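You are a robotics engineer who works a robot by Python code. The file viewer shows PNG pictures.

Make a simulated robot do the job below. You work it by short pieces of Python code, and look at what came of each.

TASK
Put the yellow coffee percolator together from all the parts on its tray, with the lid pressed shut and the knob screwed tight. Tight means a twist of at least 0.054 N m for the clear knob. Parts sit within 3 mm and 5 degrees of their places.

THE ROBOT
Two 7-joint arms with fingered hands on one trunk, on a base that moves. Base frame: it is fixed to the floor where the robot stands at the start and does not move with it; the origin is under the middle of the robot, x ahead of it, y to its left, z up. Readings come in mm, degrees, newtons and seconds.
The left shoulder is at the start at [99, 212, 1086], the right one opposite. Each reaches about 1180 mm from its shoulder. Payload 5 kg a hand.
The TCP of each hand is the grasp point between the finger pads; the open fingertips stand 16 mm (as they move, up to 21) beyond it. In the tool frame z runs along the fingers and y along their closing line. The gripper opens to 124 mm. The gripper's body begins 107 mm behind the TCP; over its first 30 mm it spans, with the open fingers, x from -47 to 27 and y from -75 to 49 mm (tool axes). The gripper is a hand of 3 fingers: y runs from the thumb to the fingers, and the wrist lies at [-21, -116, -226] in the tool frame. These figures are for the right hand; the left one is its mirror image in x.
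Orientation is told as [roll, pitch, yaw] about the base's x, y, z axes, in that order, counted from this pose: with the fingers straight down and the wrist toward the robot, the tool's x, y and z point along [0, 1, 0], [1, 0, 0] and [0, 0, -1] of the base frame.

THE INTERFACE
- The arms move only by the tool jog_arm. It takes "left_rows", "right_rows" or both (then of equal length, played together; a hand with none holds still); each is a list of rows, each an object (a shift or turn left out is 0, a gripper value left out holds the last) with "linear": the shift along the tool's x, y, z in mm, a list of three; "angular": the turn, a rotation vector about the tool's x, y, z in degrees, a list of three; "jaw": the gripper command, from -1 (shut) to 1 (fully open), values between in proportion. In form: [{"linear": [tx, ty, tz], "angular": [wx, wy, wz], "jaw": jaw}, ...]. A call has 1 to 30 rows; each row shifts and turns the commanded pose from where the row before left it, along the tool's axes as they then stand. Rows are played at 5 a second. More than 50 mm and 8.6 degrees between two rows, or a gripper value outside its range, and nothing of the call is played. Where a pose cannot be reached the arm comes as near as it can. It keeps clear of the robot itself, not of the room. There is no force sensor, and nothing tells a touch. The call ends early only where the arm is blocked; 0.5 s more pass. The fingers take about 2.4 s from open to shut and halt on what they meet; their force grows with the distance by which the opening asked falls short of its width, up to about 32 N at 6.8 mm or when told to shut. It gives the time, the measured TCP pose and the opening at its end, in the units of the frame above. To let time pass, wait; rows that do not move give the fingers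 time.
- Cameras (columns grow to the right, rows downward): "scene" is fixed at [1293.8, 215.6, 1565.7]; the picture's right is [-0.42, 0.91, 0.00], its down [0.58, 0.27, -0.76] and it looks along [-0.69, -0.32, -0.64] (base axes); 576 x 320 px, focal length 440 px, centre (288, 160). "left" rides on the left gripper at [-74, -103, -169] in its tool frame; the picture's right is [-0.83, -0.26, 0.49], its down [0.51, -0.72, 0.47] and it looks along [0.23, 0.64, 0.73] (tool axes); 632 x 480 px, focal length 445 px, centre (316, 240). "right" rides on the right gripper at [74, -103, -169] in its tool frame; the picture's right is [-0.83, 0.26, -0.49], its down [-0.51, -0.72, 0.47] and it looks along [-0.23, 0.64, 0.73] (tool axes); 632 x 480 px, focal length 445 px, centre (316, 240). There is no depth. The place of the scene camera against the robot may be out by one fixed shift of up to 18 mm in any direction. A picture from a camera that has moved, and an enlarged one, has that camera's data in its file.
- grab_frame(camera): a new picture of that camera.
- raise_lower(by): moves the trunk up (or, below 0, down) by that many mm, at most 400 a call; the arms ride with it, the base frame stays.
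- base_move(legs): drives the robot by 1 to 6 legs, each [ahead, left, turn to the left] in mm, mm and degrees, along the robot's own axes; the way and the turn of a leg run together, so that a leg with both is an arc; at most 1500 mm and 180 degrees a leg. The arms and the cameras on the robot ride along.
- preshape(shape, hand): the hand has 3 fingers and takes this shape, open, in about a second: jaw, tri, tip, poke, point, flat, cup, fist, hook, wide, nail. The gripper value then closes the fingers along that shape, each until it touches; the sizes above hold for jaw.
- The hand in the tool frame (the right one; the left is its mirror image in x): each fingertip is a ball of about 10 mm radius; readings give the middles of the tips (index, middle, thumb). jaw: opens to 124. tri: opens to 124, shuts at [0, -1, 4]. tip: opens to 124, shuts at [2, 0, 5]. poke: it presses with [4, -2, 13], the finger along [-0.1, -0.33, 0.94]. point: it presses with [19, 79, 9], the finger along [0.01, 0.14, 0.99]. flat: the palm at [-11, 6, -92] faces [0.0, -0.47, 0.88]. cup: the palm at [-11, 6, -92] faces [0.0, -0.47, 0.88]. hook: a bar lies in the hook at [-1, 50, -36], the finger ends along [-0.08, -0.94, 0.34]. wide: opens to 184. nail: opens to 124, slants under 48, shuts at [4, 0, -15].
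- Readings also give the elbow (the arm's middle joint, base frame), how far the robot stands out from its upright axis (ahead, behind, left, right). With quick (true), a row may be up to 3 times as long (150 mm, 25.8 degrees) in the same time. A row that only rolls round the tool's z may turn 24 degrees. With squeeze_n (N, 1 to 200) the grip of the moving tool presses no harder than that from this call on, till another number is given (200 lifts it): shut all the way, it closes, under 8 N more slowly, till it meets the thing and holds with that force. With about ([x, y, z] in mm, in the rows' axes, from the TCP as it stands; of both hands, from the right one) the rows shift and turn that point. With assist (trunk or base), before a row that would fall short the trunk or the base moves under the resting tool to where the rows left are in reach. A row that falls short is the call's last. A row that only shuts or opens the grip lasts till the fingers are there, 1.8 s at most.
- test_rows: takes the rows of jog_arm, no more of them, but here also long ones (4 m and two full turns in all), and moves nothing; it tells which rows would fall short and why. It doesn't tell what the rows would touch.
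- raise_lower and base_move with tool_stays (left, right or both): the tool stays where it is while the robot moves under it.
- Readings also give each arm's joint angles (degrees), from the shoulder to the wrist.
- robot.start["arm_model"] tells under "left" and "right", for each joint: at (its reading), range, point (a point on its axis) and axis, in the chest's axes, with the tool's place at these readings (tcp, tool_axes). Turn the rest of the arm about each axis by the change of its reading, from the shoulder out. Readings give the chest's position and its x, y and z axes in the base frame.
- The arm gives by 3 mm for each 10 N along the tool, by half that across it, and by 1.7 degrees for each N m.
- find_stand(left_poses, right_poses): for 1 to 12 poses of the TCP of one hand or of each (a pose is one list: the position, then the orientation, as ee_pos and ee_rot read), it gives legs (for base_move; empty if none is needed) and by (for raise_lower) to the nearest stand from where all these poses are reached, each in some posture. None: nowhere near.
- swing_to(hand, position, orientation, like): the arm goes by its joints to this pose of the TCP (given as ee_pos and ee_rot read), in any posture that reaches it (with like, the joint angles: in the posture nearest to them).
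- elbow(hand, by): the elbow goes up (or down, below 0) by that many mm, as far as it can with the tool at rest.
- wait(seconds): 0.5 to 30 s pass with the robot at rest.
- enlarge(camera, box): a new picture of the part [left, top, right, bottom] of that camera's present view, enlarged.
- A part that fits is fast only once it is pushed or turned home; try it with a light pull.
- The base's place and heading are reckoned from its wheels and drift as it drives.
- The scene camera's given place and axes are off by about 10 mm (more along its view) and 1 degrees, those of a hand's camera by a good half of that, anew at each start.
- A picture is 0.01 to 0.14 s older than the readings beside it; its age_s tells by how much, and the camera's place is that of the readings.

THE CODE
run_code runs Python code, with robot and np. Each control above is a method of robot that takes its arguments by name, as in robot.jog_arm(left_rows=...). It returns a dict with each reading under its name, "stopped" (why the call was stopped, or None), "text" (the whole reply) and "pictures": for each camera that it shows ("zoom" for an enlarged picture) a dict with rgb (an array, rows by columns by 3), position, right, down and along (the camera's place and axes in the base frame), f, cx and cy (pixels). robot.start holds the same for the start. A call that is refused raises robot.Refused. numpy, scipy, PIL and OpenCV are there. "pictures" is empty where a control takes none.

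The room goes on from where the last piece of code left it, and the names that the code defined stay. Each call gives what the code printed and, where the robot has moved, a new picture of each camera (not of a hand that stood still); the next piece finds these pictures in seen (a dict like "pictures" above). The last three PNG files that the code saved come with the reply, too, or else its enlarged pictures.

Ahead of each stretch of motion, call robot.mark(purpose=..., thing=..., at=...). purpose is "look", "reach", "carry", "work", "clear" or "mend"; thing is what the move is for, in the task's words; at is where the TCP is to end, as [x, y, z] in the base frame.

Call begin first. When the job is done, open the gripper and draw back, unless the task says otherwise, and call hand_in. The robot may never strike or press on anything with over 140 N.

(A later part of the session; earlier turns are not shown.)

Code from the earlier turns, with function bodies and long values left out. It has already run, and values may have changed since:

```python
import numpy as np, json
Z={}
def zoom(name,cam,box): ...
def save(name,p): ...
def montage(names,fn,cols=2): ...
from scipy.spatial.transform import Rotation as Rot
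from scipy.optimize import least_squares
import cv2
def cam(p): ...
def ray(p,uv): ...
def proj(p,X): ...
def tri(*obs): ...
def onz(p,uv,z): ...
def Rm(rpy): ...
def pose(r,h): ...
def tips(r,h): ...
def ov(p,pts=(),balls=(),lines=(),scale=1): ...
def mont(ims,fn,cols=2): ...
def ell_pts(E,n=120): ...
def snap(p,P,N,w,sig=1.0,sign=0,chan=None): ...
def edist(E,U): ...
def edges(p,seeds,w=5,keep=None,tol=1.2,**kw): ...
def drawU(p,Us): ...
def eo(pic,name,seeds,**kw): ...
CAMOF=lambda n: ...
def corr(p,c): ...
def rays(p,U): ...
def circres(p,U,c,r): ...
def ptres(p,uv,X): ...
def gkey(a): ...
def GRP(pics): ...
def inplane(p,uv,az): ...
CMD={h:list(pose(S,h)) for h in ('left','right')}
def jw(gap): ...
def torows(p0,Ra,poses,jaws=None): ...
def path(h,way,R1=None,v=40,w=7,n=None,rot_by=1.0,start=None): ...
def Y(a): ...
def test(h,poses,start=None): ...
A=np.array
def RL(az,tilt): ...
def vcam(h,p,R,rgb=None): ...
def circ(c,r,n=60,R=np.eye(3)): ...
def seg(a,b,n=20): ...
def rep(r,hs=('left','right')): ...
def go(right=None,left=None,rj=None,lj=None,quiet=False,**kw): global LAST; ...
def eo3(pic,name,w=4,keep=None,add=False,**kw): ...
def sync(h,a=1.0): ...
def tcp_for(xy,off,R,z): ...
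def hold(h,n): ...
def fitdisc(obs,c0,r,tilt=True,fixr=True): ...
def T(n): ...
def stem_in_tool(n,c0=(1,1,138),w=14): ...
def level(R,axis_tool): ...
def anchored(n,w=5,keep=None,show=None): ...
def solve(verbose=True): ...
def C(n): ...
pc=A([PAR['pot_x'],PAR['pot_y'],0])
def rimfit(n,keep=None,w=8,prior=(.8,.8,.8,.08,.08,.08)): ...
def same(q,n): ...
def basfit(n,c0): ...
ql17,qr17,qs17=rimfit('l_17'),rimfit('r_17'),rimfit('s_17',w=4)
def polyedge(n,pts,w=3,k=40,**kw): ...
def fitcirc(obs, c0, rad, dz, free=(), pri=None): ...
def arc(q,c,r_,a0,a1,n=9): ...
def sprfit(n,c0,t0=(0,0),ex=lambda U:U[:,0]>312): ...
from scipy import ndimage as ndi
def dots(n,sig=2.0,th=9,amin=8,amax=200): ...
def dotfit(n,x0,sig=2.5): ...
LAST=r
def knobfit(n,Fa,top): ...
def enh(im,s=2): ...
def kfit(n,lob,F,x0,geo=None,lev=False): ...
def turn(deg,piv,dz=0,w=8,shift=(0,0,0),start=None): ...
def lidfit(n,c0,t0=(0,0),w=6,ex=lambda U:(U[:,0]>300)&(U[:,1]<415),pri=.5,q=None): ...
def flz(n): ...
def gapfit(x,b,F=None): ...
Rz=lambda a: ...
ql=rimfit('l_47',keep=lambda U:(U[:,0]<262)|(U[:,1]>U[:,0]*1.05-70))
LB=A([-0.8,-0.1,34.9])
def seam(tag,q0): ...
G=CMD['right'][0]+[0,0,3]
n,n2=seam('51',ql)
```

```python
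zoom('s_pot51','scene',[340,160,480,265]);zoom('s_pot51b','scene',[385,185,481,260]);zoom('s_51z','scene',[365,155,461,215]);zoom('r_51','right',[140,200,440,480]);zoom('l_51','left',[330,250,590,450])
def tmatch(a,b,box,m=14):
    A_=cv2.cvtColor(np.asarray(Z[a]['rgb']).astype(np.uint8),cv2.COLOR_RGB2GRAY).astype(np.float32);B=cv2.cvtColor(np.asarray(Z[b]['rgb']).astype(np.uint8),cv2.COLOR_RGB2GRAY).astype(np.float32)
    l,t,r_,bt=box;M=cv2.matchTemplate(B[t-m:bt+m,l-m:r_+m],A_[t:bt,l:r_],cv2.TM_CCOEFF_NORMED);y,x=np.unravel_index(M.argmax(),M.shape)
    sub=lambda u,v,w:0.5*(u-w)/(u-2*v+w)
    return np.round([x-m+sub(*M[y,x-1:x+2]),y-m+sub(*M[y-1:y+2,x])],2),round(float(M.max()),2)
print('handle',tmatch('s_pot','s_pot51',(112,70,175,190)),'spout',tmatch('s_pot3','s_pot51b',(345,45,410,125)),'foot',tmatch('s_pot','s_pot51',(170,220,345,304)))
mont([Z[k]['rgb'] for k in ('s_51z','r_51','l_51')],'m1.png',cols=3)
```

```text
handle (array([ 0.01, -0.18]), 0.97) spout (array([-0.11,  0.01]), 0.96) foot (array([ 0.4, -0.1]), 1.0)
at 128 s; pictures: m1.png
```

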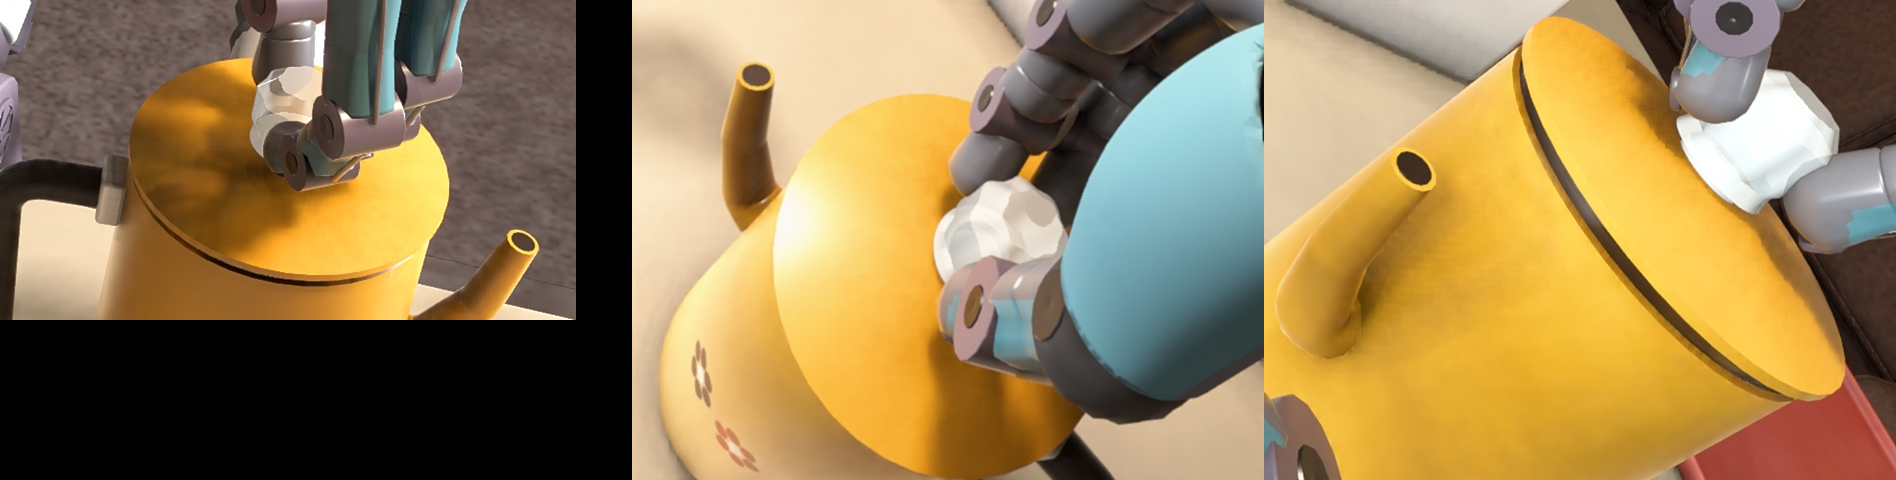

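```python
def tipc(n,c,r0=(14,20)):
    g=np.asarray(Z[n]['rgb']).astype(float);x0,y0=int(c[0]),int(c[1]);w=28;sub=g[max(0,y0-w):y0+w,max(0,x0-w):x0+w];m=(sub[...,0]-sub[...,2]<60)
    L,k=ndi.label(m);lab=L[y0-max(0,y0-w),x0-max(0,x0-w)];cy,cx=ndi.center_of_mass(L==lab);return A([cx+max(0,x0-w)+.5,cy+max(0,y0-w)+.5])
a,b,c=tipc('l_17',(128,230)),tipc('r_17',(22,198)),tipc('s_17',(437,268));print(a,b,c)
SP,e=tri((ql17,a),(qr17,b),(qs17,c));print('spout tip',SP,e,SP-pc)
def anchorL(n,q0,tip,rim):
    q0=same(q0,n);t=tipc(n,tip);off=ptres(ql17,a,SP)
    def f(d):
        q=corr(q0,np.r_[d,0,0,0]);out=[(ptres(q,t,SP)-off)/.1,d/[2,2,.7]]
        if rim is not None: out.append(circres(q,rim,pc+[0,0,955.0],51.9)*np.sqrt(6/len(rim))/.3)
        return np.concatenate(out)
    s=least_squares(f,np.zeros(3));print(n,'anchor',s.x,round(s.cost,2));return corr(q0,np.r_[s.x,0,0,0])
q51=anchorL('l_51',ql17,(150,170),None);qs=same(rimfit('s_27',w=4),'s_51z')
Lb=polyedge('l_51',[(259,58),(270,100),(300,165),(345,230),(405,298),(470,358),(525,392)],w=3,chan=(1,1,0),sign=1)
Le=np.r_[polyedge('l_51',[(259,45),(268,26),(290,17),(312,22)],w=3,k=12,chan=(.5,.5,-1)),polyedge('l_51',[(545,400),(568,396),(581,372),(577,345)],w=3,k=12,chan=(.5,.5,-1))]
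Sb=polyedge('s_51z',[(140,190),(170,228),(225,262),(290,279),(350,279)],w=3,chan=(1,1,0),sign=1)
St=np.r_[polyedge('s_51z',[(250,58),(200,65),(155,90),(131,130)],w=3,k=18,chan=(.5,.5,-1)),polyedge('s_51z',[(425,130),(442,155),(449,185)],w=3,k=12,chan=(.5,.5,-1))]
Sb2=polyedge('s_51z',[(448,200),(441,220),(431,235)],w=3,k=8,chan=(.5,.5,-1))
xx,e=fitcirc([(q51,Lb,'b'),(q51,Le[12:18],'b'),(q51,Le[5:12],'t'),(q51,Le[19:],'t'),(qs,Sb,'b'),(qs,Sb2,'b'),(qs,St,'t')],[641,161,960],dict(b=57,t=57),dict(b=0,t=3),[('z','t'),('r','b'),('r','t')]);print('lid',xx,e,xx[:3]-pc)
mont([drawU(Z['l_51'],[Lb,Le]),drawU(Z['s_51z'],[Sb,St,Sb2]),ov(q51,lines=[circ(pc+[0,0,955],51.9),circ(pc+[0,0,955],55)])],'m1.png',cols=3)
```

```text
[128.99 229.62] [ 20.76 196.92] [437.93 267.99]
spout tip [624.03 247.72 941.65] [0.0, 0.1, 0.2] [-17.02  86.9  941.65]
l_51 anchor [ 0.09 -0.07 -0.  ] 0.0
s_27 shift [ 0.16 -0.82 -4.12 -0.05  0.06 -0.24] 105 0.08
lid [640.55 161.37 960.44   0.06   0.6   -0.11   0.45   0.02] 0.09 [ -0.5    0.56 960.44]
at 128 s; pictures: m1.png
```

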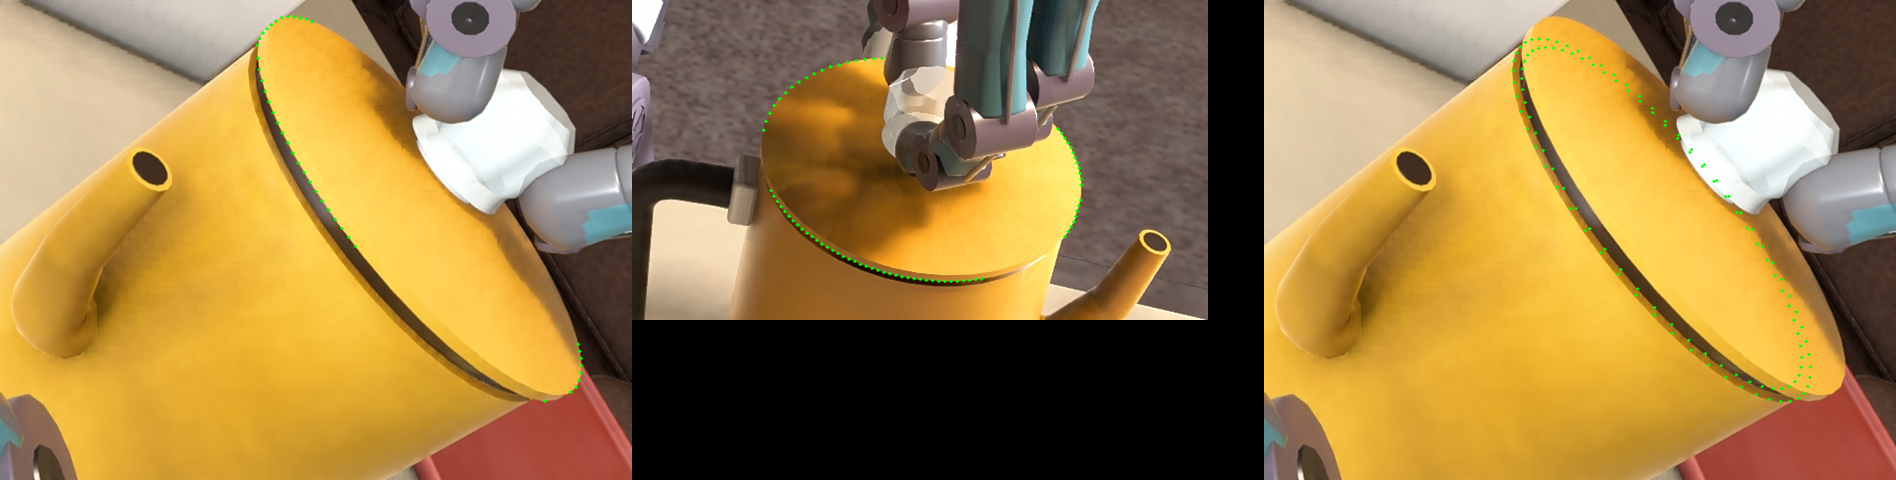

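```python
p0,Ra=CMD['right'];Rg=Rot.from_rotvec(np.radians([0,-0.45,0])).as_matrix()@Ra
c0=p0+Ra@LB+[0.4,-0.5,0]
up=[(c0+[0,0,d]-Rg@LB,Rg) for d in (3,7,9)]
robot.mark(purpose='mend',thing='lid',at=up[-1][0].tolist())
r=go(right=up,squeeze_n=26)
dn=[(c0+[0,0,d]-Rg@LB,Rg) for d in (7,3,-1,-4.5,-8,-11,-14,-16.5,-16.5)]
robot.mark(purpose='work',thing='lid',at=dn[-1][0].tolist())
r=go(right=dn);R52=LAST
n,n2=seam('52',ql);zoom('r_52','right',[140,200,440,480])
mont([Z['l_seam49']['rgb'],Z[n]['rgb'],Z[n2]['rgb'],Z['r_52']['rgb']],'m1.png')
```

```text
right pos [ 642.   160.8 1003.7] rot [-0.8, -0.6, 34.9] err [1.91 0.27 0.91] [-0.06  0.2  -0.11] gap 17.3 tips [[11.9, 14.9, 5.0], [-12.2, 19.0, 3.5], [1.4, -21.1, 3.7]] q [145.1, 22.8, -91.6, 114.6, -105.2, 69.1, -117.1]
t 128.7 stopped None chest [82.2, -0.1, 1098.3]
right pos [641.3 161.7 987.9] rot [-0.8, -1.1, 34.9] err [ 1.21  1.17 10.61] [ 0.23 -0.21 -0.11] gap 18.4 tips [[11.9, 14.9, 5.0], [-12.2, 19.0, 3.5], [1.4, -21.1, 3.7]] q [143.8, 22.8, -92.9, 115.2, -107.6, 68.0, -115.8]
t 130.7 stopped None chest [81.9, -0.1, 1098.3]
at 131 s; pictures: scene, right, m1.png
```

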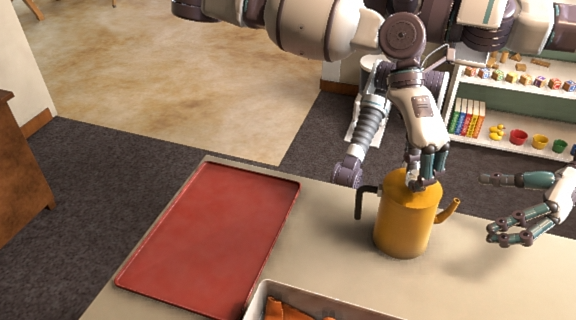

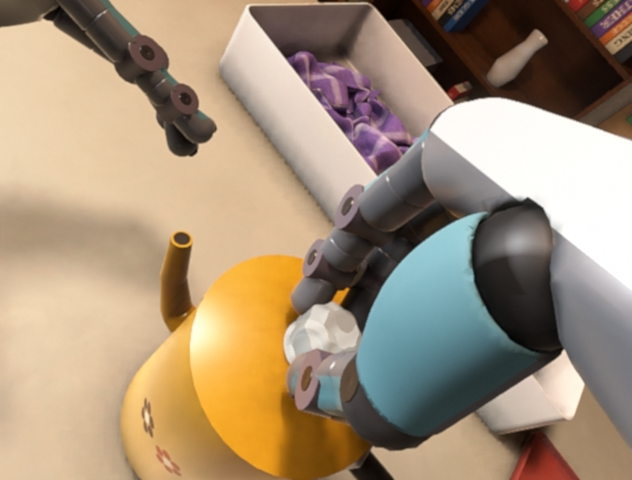

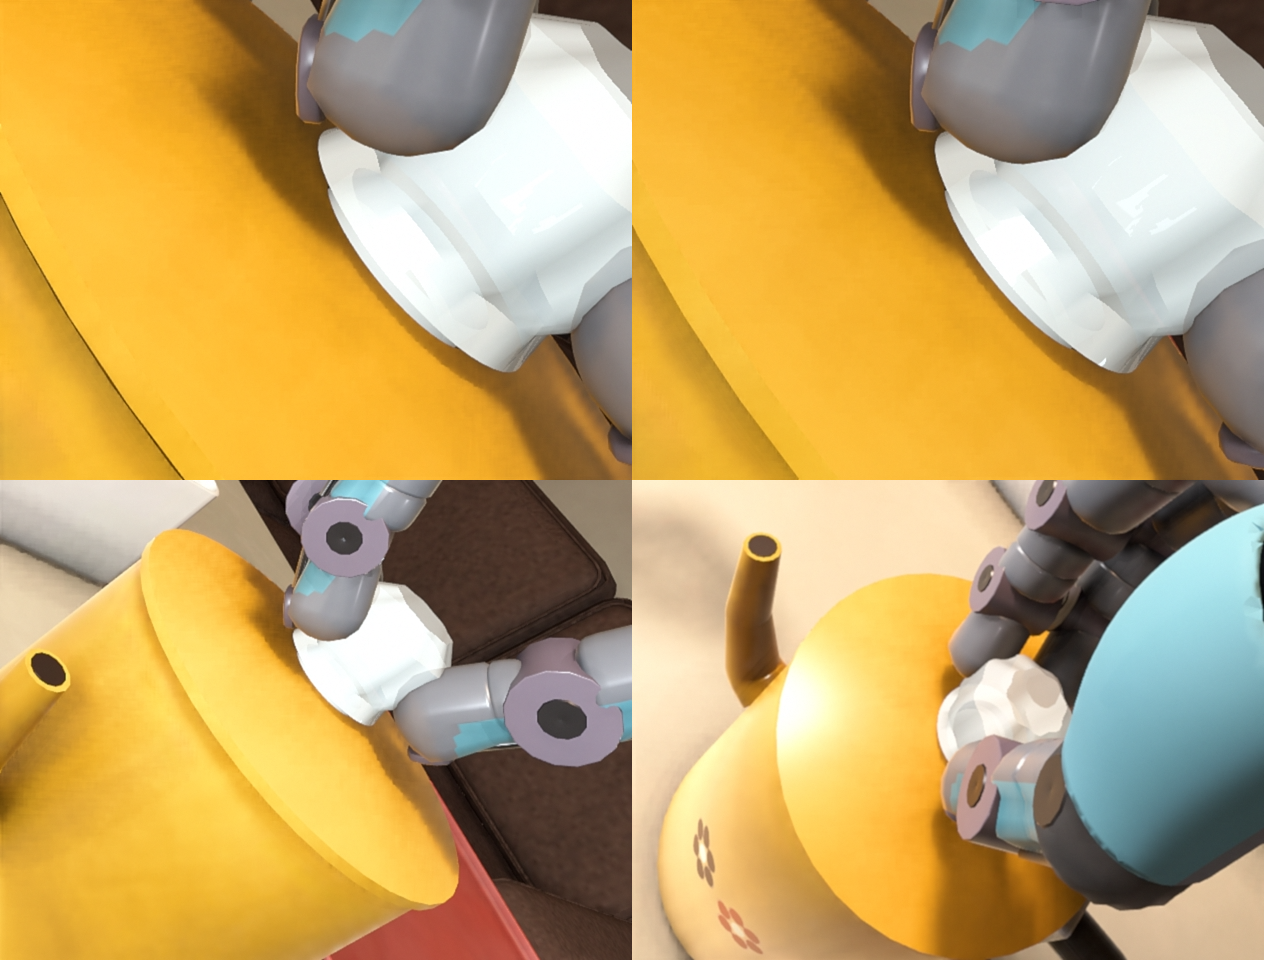

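```python
G=CMD['right'][0].copy();G[2]=989.8
robot.mark(purpose='work',thing='lid',at=G.tolist())
r=go(right=path('right',[G],n=5));R53=LAST
n,n2=seam('53',ql);zoom('s_pot53','scene',[340,160,480,265]);zoom('s_pot53b','scene',[385,185,481,260])
print('handle',tmatch('s_pot','s_pot53',(112,70,175,190)),'spout',tmatch('s_pot3','s_pot53b',(345,45,410,125)),'foot',tmatch('s_pot','s_pot53',(170,220,345,304)))
mont([Z['l_seam52']['rgb'],Z[n]['rgb'],Z[n2]['rgb'],Z['s_pot53']['rgb']],'m1.png')
```

```text
right pos [642.1 160.1 990.2] rot [-0.7, -0.7, 34.9] err [ 2.01 -0.43  0.4 ] [ 0.08  0.18 -0.11] gap 17.6 tips [[13.2, 15.2, 5.3], [-12.2, 19.0, 3.5], [1.4, -21.1, 3.7]] q [144.1, 22.8, -92.6, 115.1, -106.8, 68.4, -116.3]
t 132.1 stopped None chest [82.5, 0.7, 1098.5]
handle (array([ 0.05, -0.17]), 0.97) spout (array([-0.08, -0.01]), 0.96) foot (array([ 0.4, -0.1]), 1.0)
at 132 s; pictures: scene, m1.png
```

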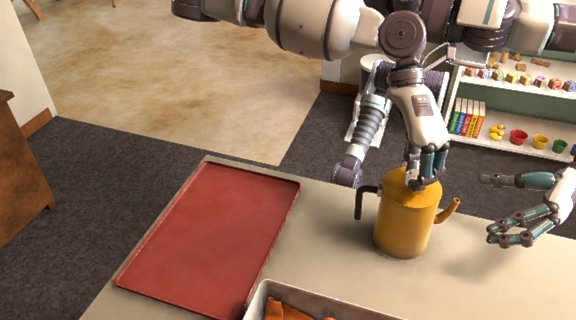

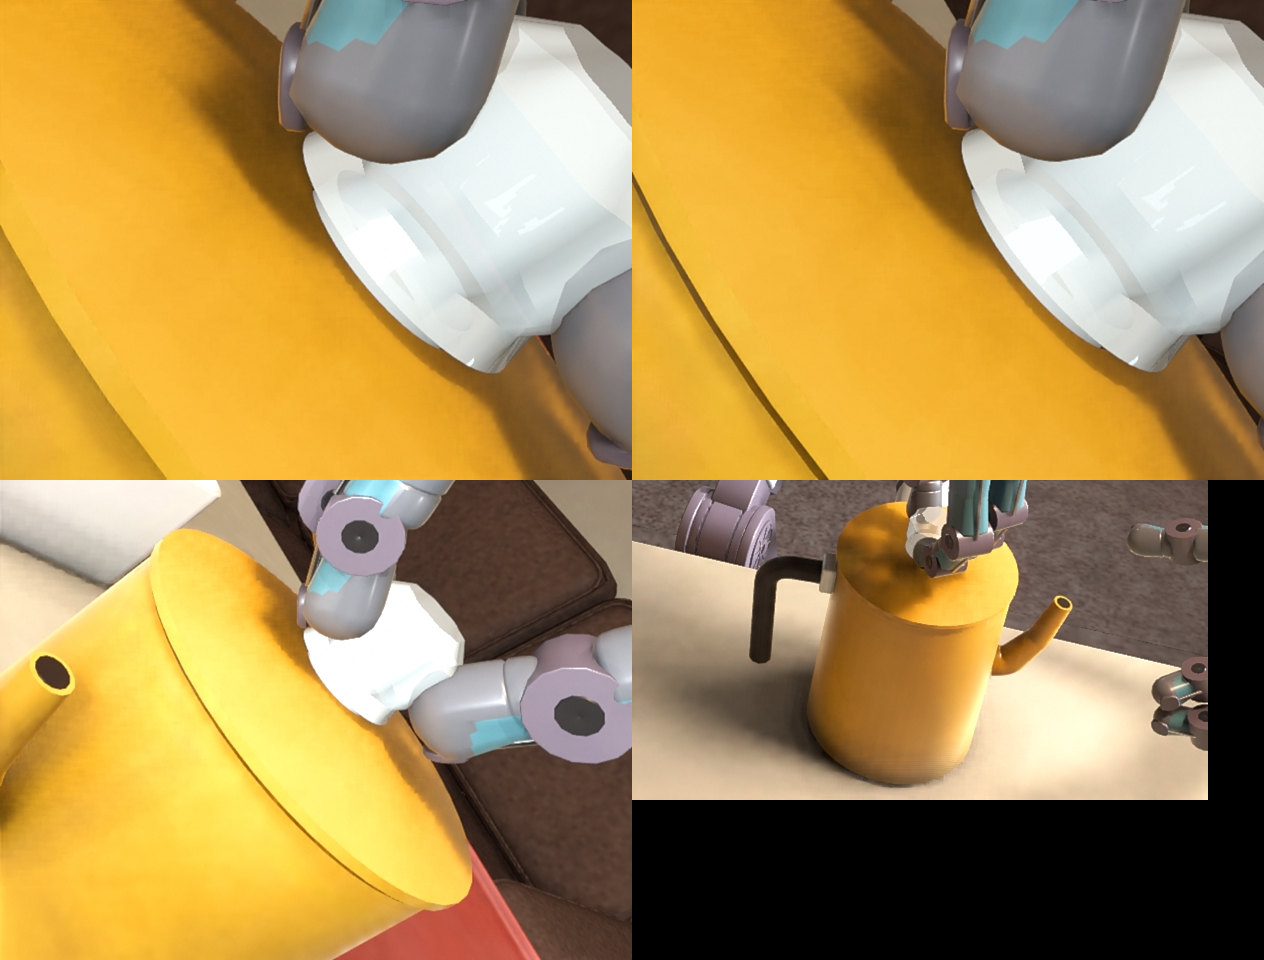

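```python
G=CMD['right'][0]+[0,0,1.5]
robot.mark(purpose='work',thing='lid',at=G.tolist())
r=go(right=path('right',[G],n=2));R54=LAST
n,n2=seam('54',ql);zoom('s_pot54','scene',[340,160,480,265]);zoom('s_pot54b','scene',[385,185,481,260])
print('handle',tmatch('s_pot','s_pot54',(112,70,175,190)),'spout',tmatch('s_pot3','s_pot54b',(345,45,410,125)),'foot',tmatch('s_pot','s_pot54',(170,220,345,304)))
for t in ('49','50','51','52','53','54'):
    a,b='l_lid53','l_lid'+t
    print(t,'bin',tmatch(a,b,(100,16,215,60),m=12)[0],'spout',tmatch(a,b,(20,165,85,235))[0],'knob',tmatch(a,b,(305,160,400,250),m=20)[0])
mont([Z['l_seam53']['rgb'],Z[n]['rgb'],Z[n2]['rgb'],Z['s_pot54']['rgb']],'m1.png')
```

```text
right pos [641.1 161.6 992.7] rot [-0.7, -0.7, 34.9] err [1.01 1.07 1.4 ] [ 0.08  0.18 -0.11] gap 17.6 tips [[13.2, 15.2, 5.3], [-12.2, 19.0, 3.5], [1.4, -21.1, 3.7]] q [144.1, 22.8, -92.5, 115.0, -106.7, 68.5, -116.4]
t 132.8 stopped None chest [82.6, 0.7, 1098.6]
handle (array([ 0.04, -0.17]), 0.97) spout (array([-0.08, -0.01]), 0.96) foot (array([ 0.39, -0.1 ]), 1.0)
49 bin [-0.88 -0.8 ] spout [-3.05 -2.05] knob [-4.8  -0.18]
50 bin [ 1.16 -1.09] spout [ 0.11 -0.12] knob [ 2.21 -0.5 ]
51 bin [ 8.88 -7.06] spout [ 0.63 -0.05] knob [12.21 -8.14]
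52 bin [-4.23  0.83] spout [-4.38 -2.93] knob [-10.76   0.66]
53 bin [ 0. -0.] spout [-0. -0.] knob [0.01 0.05]
54 bin [ 5.16 -3.91] spout [ 0.36 -0.06] knob [ 6.15 -4.33]
at 133 s; pictures: scene, m1.png
```

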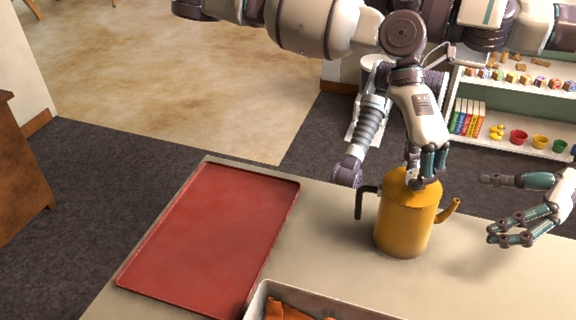

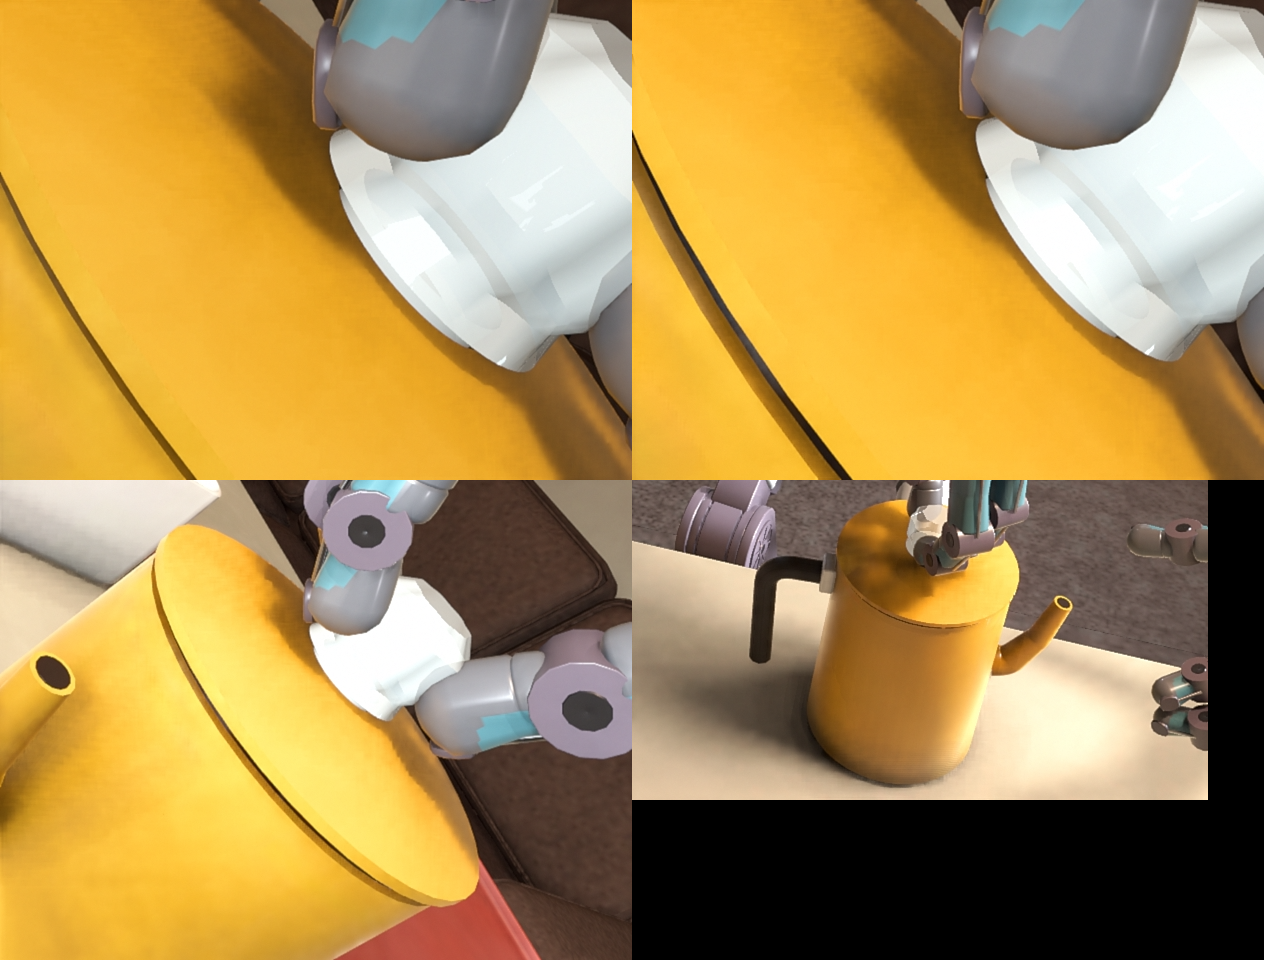

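```python
p0,Ra=CMD['right'];c=p0+[0.3,0,0]
P=[(A([c[0],c[1],z]),Ra) for z in (995,1000,1002,999,995,991.5,989,988.5)]
robot.mark(purpose='mend',thing='lid',at=P[-1][0].tolist())
r=go(right=P)
r=go(right=hold('right',1),rj=[jw(36)]);R55=LAST
n55,n2=seam('55',ql)
P=[(A([c[0],c[1],z]),Ra) for z in (985,981,977,973,970,967,967)]
robot.mark(purpose='work',thing='lid',at=P[-1][0].tolist())
r=go(right=P);R56=LAST
n,n2=seam('56',ql);zoom('r_56','right',[140,200,440,480])
mont([Z[n55]['rgb'],Z[n]['rgb'],Z[n2]['rgb'],Z['r_56']['rgb']],'m1.png')
```

```text
right pos [641.2 161.2 990.4] rot [-0.8, -0.6, 35.0] err [0.81 0.67 1.9 ] [-0.06  0.2  -0.01] gap 17.6 tips [[13.2, 15.2, 5.3], [-12.2, 19.0, 3.5], [1.4, -21.1, 3.7]] q [143.8, 22.9, -92.5, 115.1, -106.9, 68.5, -116.4]
t 134.6 stopped None chest [82.6, 0.8, 1098.6]
right pos [641.4 160.8 990.1] rot [-0.9, -0.7, 34.9] err [1.01 0.27 1.6 ] [-0.08  0.06 -0.11] gap 36.6 tips [[12.4, 27.8, 5.2], [-11.9, 28.3, 5.4], [0.2, -29.8, 3.6]] q [143.8, 22.9, -92.5, 115.1, -107.0, 68.5, -116.4]
t 136.1 stopped None chest [82.5, 0.7, 1098.6]
right pos [640.7 161.6 978.4] rot [-0.8, -0.8, 35.1] err [ 0.31  1.07 11.4 ] [0.06 0.04 0.09] gap 35.5 tips [[11.5, 27.3, 4.8], [-12.0, 24.7, 3.6], [0.9, -27.6, 2.3]] q [144.0, 22.7, -93.5, 115.3, -107.5, 67.6, -115.8]
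t 138.0 stopped None chest [79.8, -1.0, 1097.3]
at 138 s; pictures: scene, right, m1.png
```

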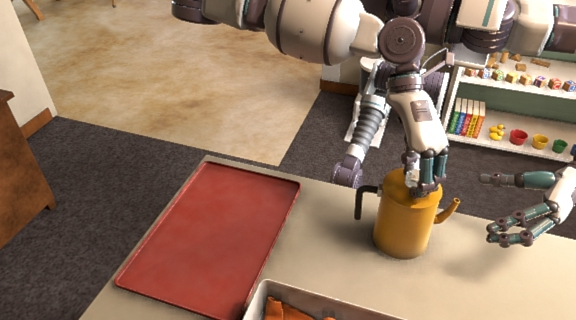

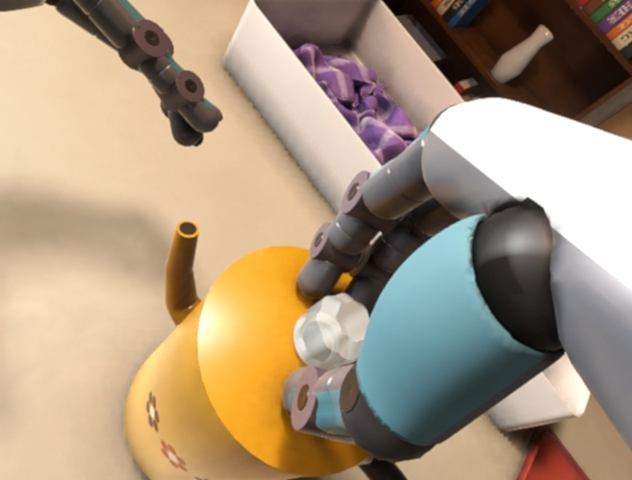

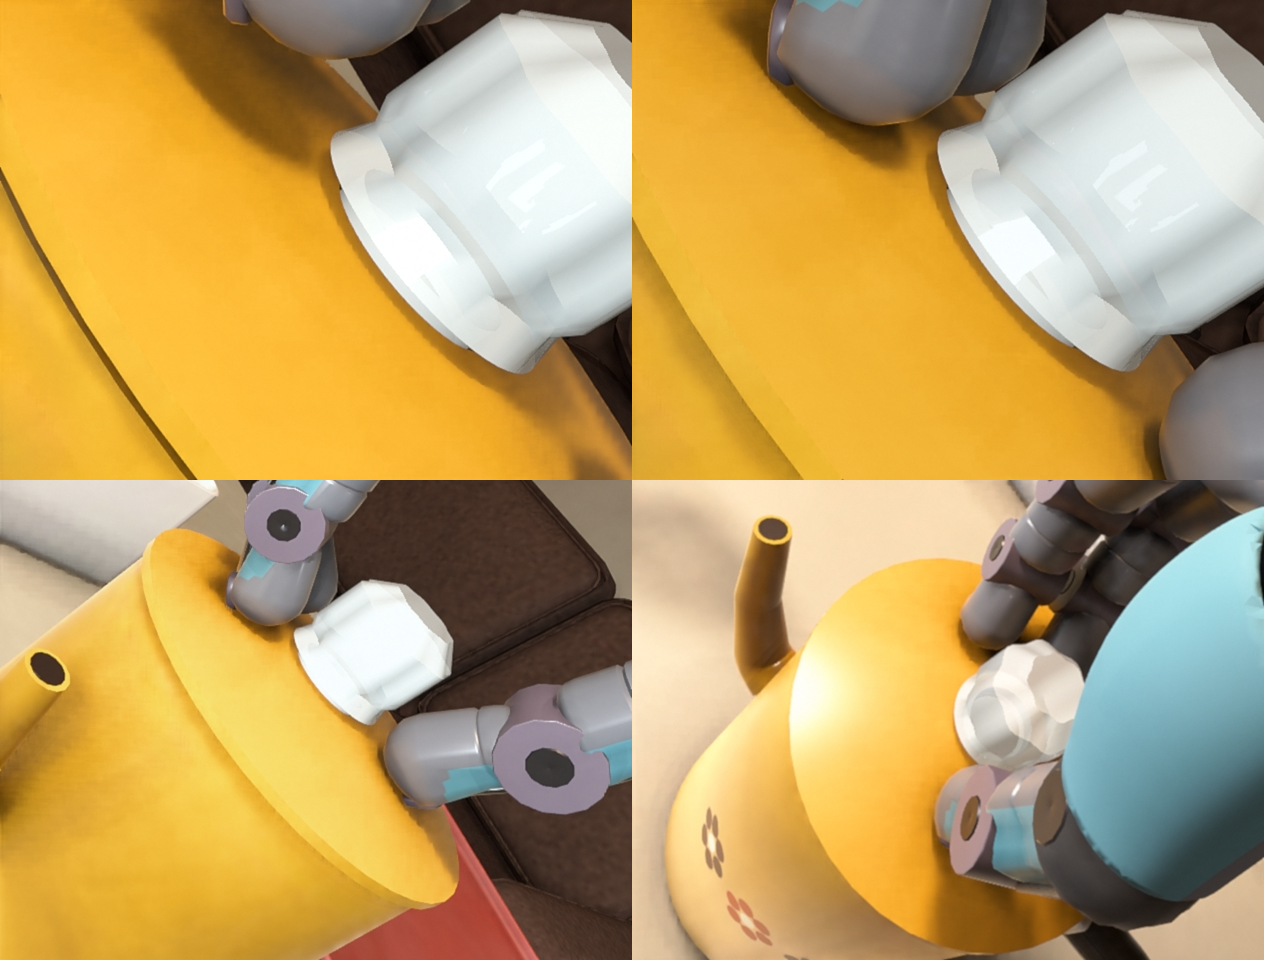

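```python
G=CMD['right'][0].copy();G[2]=986
robot.mark(purpose='reach',thing='clear knob',at=G.tolist())
r=go(right=path('right',[G],n=4));R57=LAST
n,n2=seam('57',ql);zoom('r_57','right',[140,200,440,480])
for t in ('55','56','57'):
    a,b='l_lid55','l_lid'+t
    print(t,'spout',tmatch(a,b,(20,165,85,235))[0],'knob',tmatch(a,b,(330,110,450,235),m=20)[0])
mont([Z['l_seam55']['rgb'],Z[n]['rgb'],Z[n2]['rgb'],Z['r_57']['rgb']],'m1.png')
```

```text
right pos [641.3 161.6 986.6] rot [-0.8, -0.7, 34.9] err [0.91 1.07 0.6 ] [ 0.    0.12 -0.11] gap 34.4 tips [[11.5, 27.3, 4.8], [-12.4, 26.7, 5.3], [0.1, -29.6, 4.2]] q [144.5, 22.8, -92.9, 115.1, -106.7, 68.2, -116.2]
t 139.1 stopped None chest [83.4, 0.9, 1097.3]
55 spout [-0. -0.] knob [0. 0.]
56 spout [-5.13 -3.16] knob [-11.08  -0.43]
57 spout [-1.48  0.23] knob [-6.42  2.46]
at 139 s; pictures: scene, right, m1.png
```

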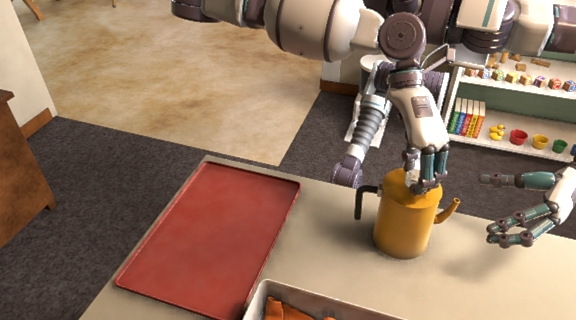

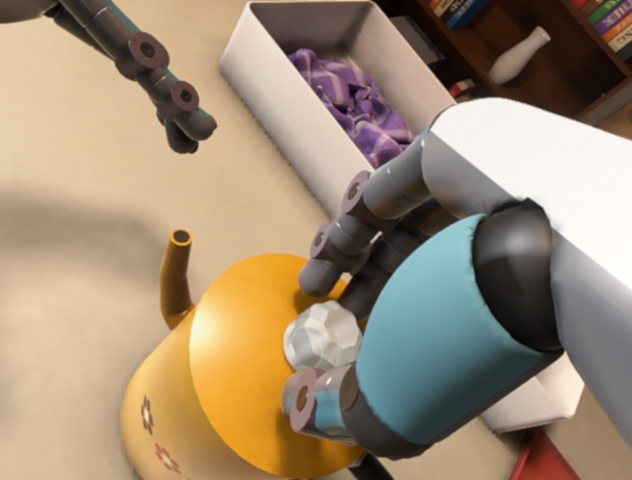

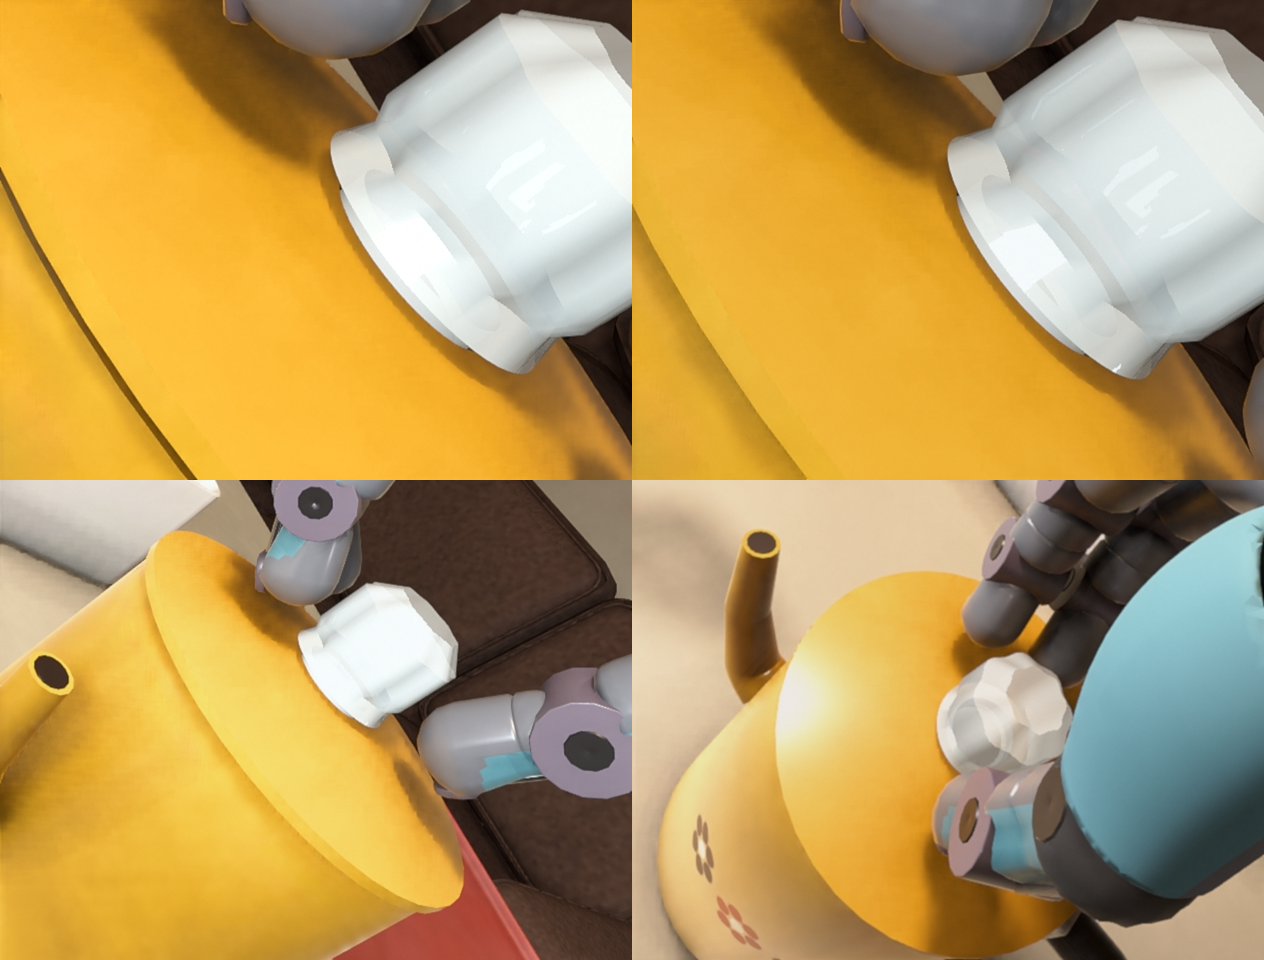

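```python
az=np.arctan2(SP[1]-pc[1],SP[0]-pc[0]);u=A([np.cos(az),np.sin(az),0]);print(np.degrees(az))
qs3=same(qs,'s_pot3')
print([inplane(qs3,uv,az).round(1).tolist() for uv in [(390,66),(376,92),(361,118),(340,135),(318,151),(298,150)]])
q=same(ql17,'l_17');sp=[pc+u*r_+[0,0,z] for r_,z in ((88.5,941.6),(83,926),(78,911),(72,897))]
for tilt in (4,):
    Rl=RL(np.degrees(az),tilt);Gl=pc+u*83+[0,0,917]
    sync('left',0.7);Pl=path('left',[pc+u*112+[0,0,920],Gl],Rl,v=12,w=3);print(len(Pl));test('left',Pl)
    v=vcam('left',Gl,Rl);im=ov(v,lines=[circ(pc+[0,0,955],57),circ(pc+[0,0,968],15),circ(pc+[0,0,995],9),A(sp)])
print('right turn');test('right',turn(200,[-0.8,-0.1,20]))
mont([ov(q,pts=sp),ov(qs3,pts=sp),im],'m1.png',cols=3)
```

```text
101.0787660624313
[[88.0, 941.3], [85.8, 923.7], [83.1, 905.4], [76.4, 892.0], [69.0, 878.9], [60.0, 877.3]]
9
left hand would fall short: row 5, 6, 7, 8 (row 5: joint 3, 5 at its end (1 is at the shoulder); short by 6.0 mm and 1.0 degrees; another posture of the arm reaches the last pose; with assist the robot looks for a place from which the rows are in reach)
left fingertips at the last pose, as now bent (base frame): [[697.0, 251.0, 925.0], [696.0, 252.0, 900.0], [556.0, 226.0, 916.0]]
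right turn
every row is in reach
right fingertips at the last pose, as now bent (base frame): [[620.0, 140.0, 982.0], [614.0, 163.0, 982.0], [671.0, 166.0, 983.0]]
at 139 s; pictures: scene, m1.png
```

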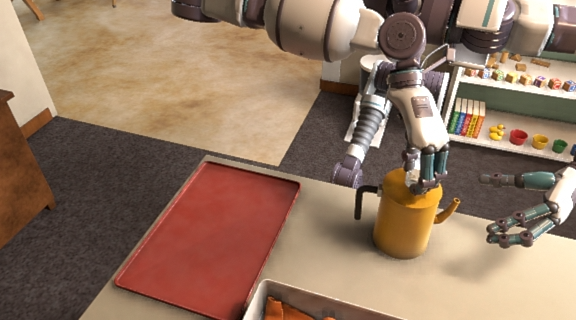

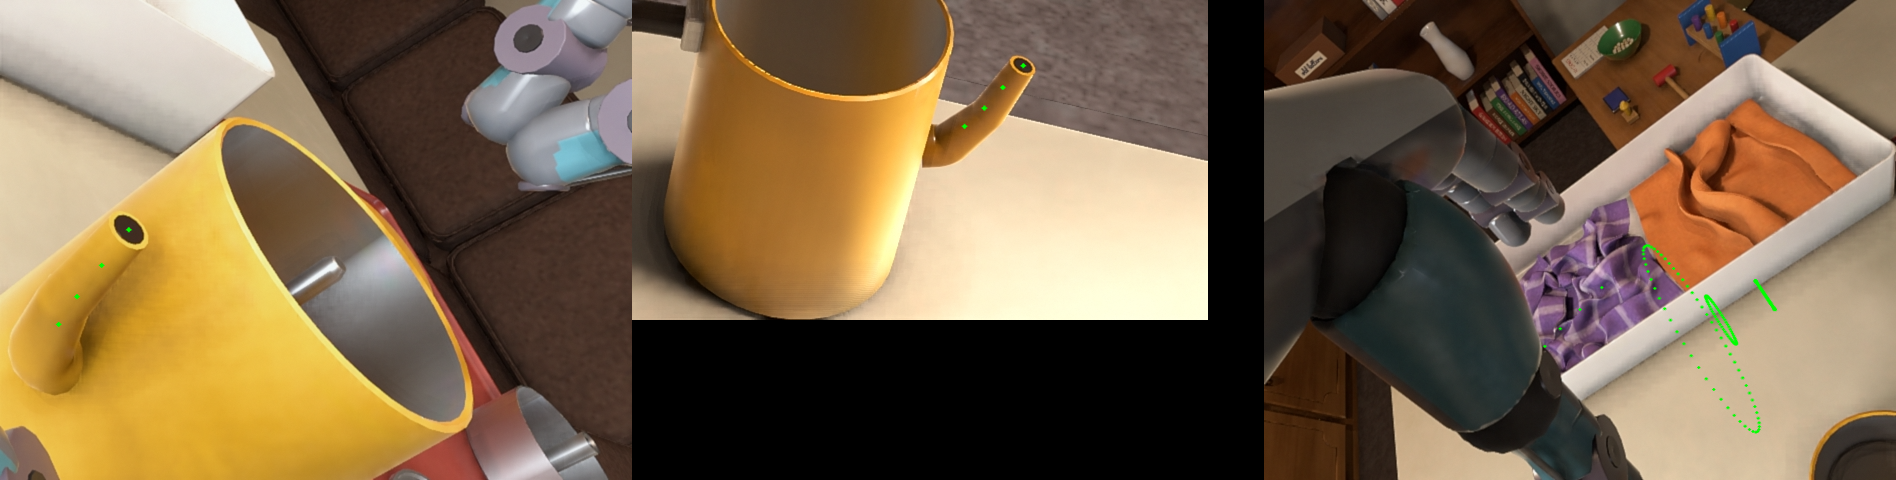

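```python
for tilt in (12,15,18):
    Rl=RL(np.degrees(az),tilt);Gl=pc+u*88+[0,0,922]
    Pl=path('left',[pc+u*115+[0,0,925],Gl],Rl,v=12,w=3);t=test('left',Pl)
    if 'every row' in t['text']: break
print(tilt)
if 'every row' in t['text']:
    robot.mark(purpose='reach',thing='percolator (to hold it by the spout)',at=Gl.tolist())
    r=go(left=Pl,lj=[jw(44)]);R58=LAST
    zoom('l_58','left',[260,230,560,450]);zoom('r_58','right',[100,150,300,350]);zoom('s_58','scene',[410,170,506,240])
    mont([ov(C(k),balls=[(t_,9.5) for t_ in tips(R58,'left')]) for k in ('l_58','r_58','s_58')],'m1.png',cols=3)
```

```text
left hand would fall short: row 6, 7 (row 6: joint 3, 5 at its end (1 is at the shoulder); short by 3.0 mm and 1.0 degrees; another posture of the arm reaches the last pose; with assist the robot looks for a place from which the rows are in reach)
left fingertips at the last pose, as now bent (base frame): [[696.0, 255.0, 929.0], [695.0, 259.0, 905.0], [555.0, 231.0, 921.0]]
every row is in reach
left fingertips at the last pose, as now bent (base frame): [[696.0, 254.0, 929.0], [695.0, 260.0, 905.0], [555.0, 231.0, 921.0]]
15
left pos [624.1 247.  922. ] rot [-75.1, -0.1, 11.0] err [-0.04 -0.18  0.  ] [-0.08 -0.12 -0.08] gap 43.6 tips [[-7.7, 31.9, 4.9], [15.5, 30.4, 5.2], [-1.3, -33.0, 2.9]] q [156.2, 92.9, -136.6, 130.5, 165.0, -1.5, -6.8]
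t 141.5 stopped None chest [85.3, 1.0, 1092.8]
at 142 s; pictures: scene, left, m1.png
```

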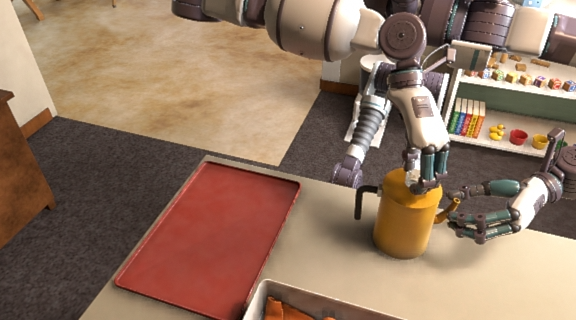

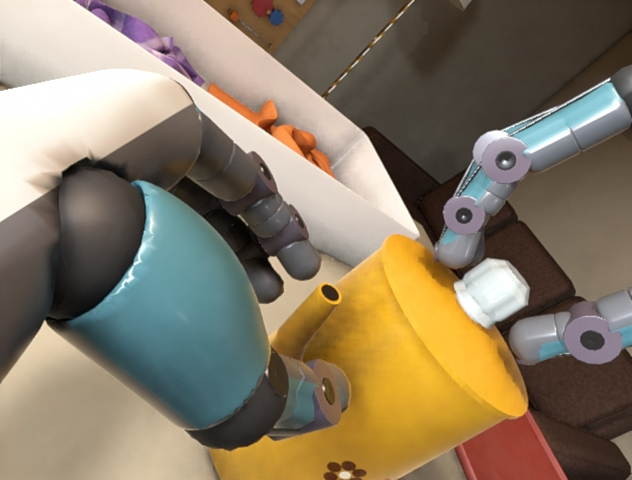

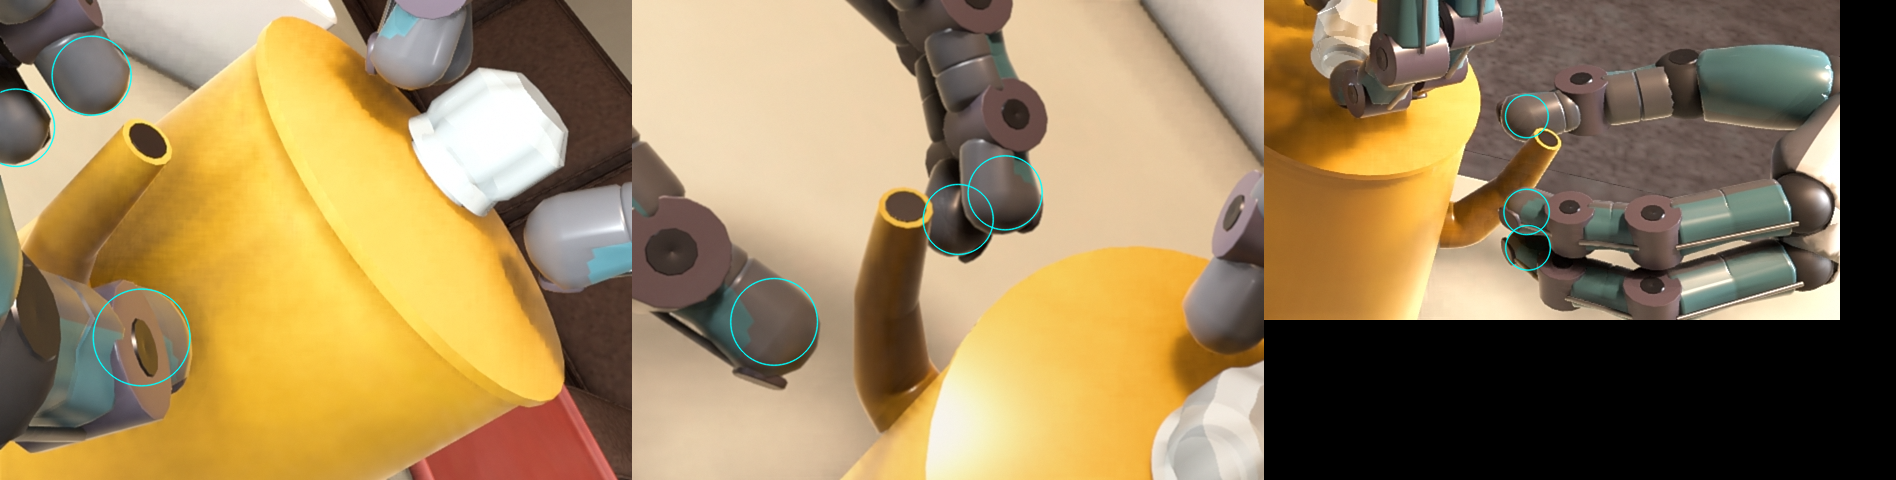

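```python
robot.mark(purpose='reach',thing='percolator (to hold it by the spout)',at=Gl.tolist())
r=go(left=hold('left',1),lj=[-1],squeeze_n=7);R59=LAST
zoom('s_pot59','scene',[340,160,480,265]);print('handle',tmatch('s_pot','s_pot59',(112,70,175,190)),'foot',tmatch('s_pot','s_pot59',(170,220,345,304)))
zoom('r_59','right',[170,215,440,480]);x59,im=lidfit('r_59',[-0.8,-0.1,21],ex=lambda U:((U[:,0]>290)&(U[:,1]<440))|((U[:,1]>170)&(U[:,0]<330)))
zoom('l_59','left',[260,230,560,450]);zoom('l_k59','left',[435,245,545,335])
mont([Z['l_59']['rgb'],im,Z['l_k59']['rgb']],'m1.png',cols=3)
```

```text
left pos [624.2 247.  921.9] rot [-75.1, -0.2, 11.0] err [ 0.06 -0.18 -0.1 ] [-0.06 -0.22 -0.08] gap 9.1 tips [[-9.9, 13.3, 5.1], [14.8, 13.8, 5.0], [-0.1, -16.2, 3.0]] q [156.1, 92.9, -136.5, 130.5, 165.0, -1.5, -6.8]
t 143.7 stopped None chest [85.5, 1.1, 1092.8]
handle (array([0.01, 0.26]), 0.96) foot (array([ 0.23, -0.93]), 0.98)
r_59 lid hole in tool [-0.35 -0.29 23.01  0.06 -0.16] 0.06 [23, 3]
at 144 s; pictures: scene, left, m1.png
```

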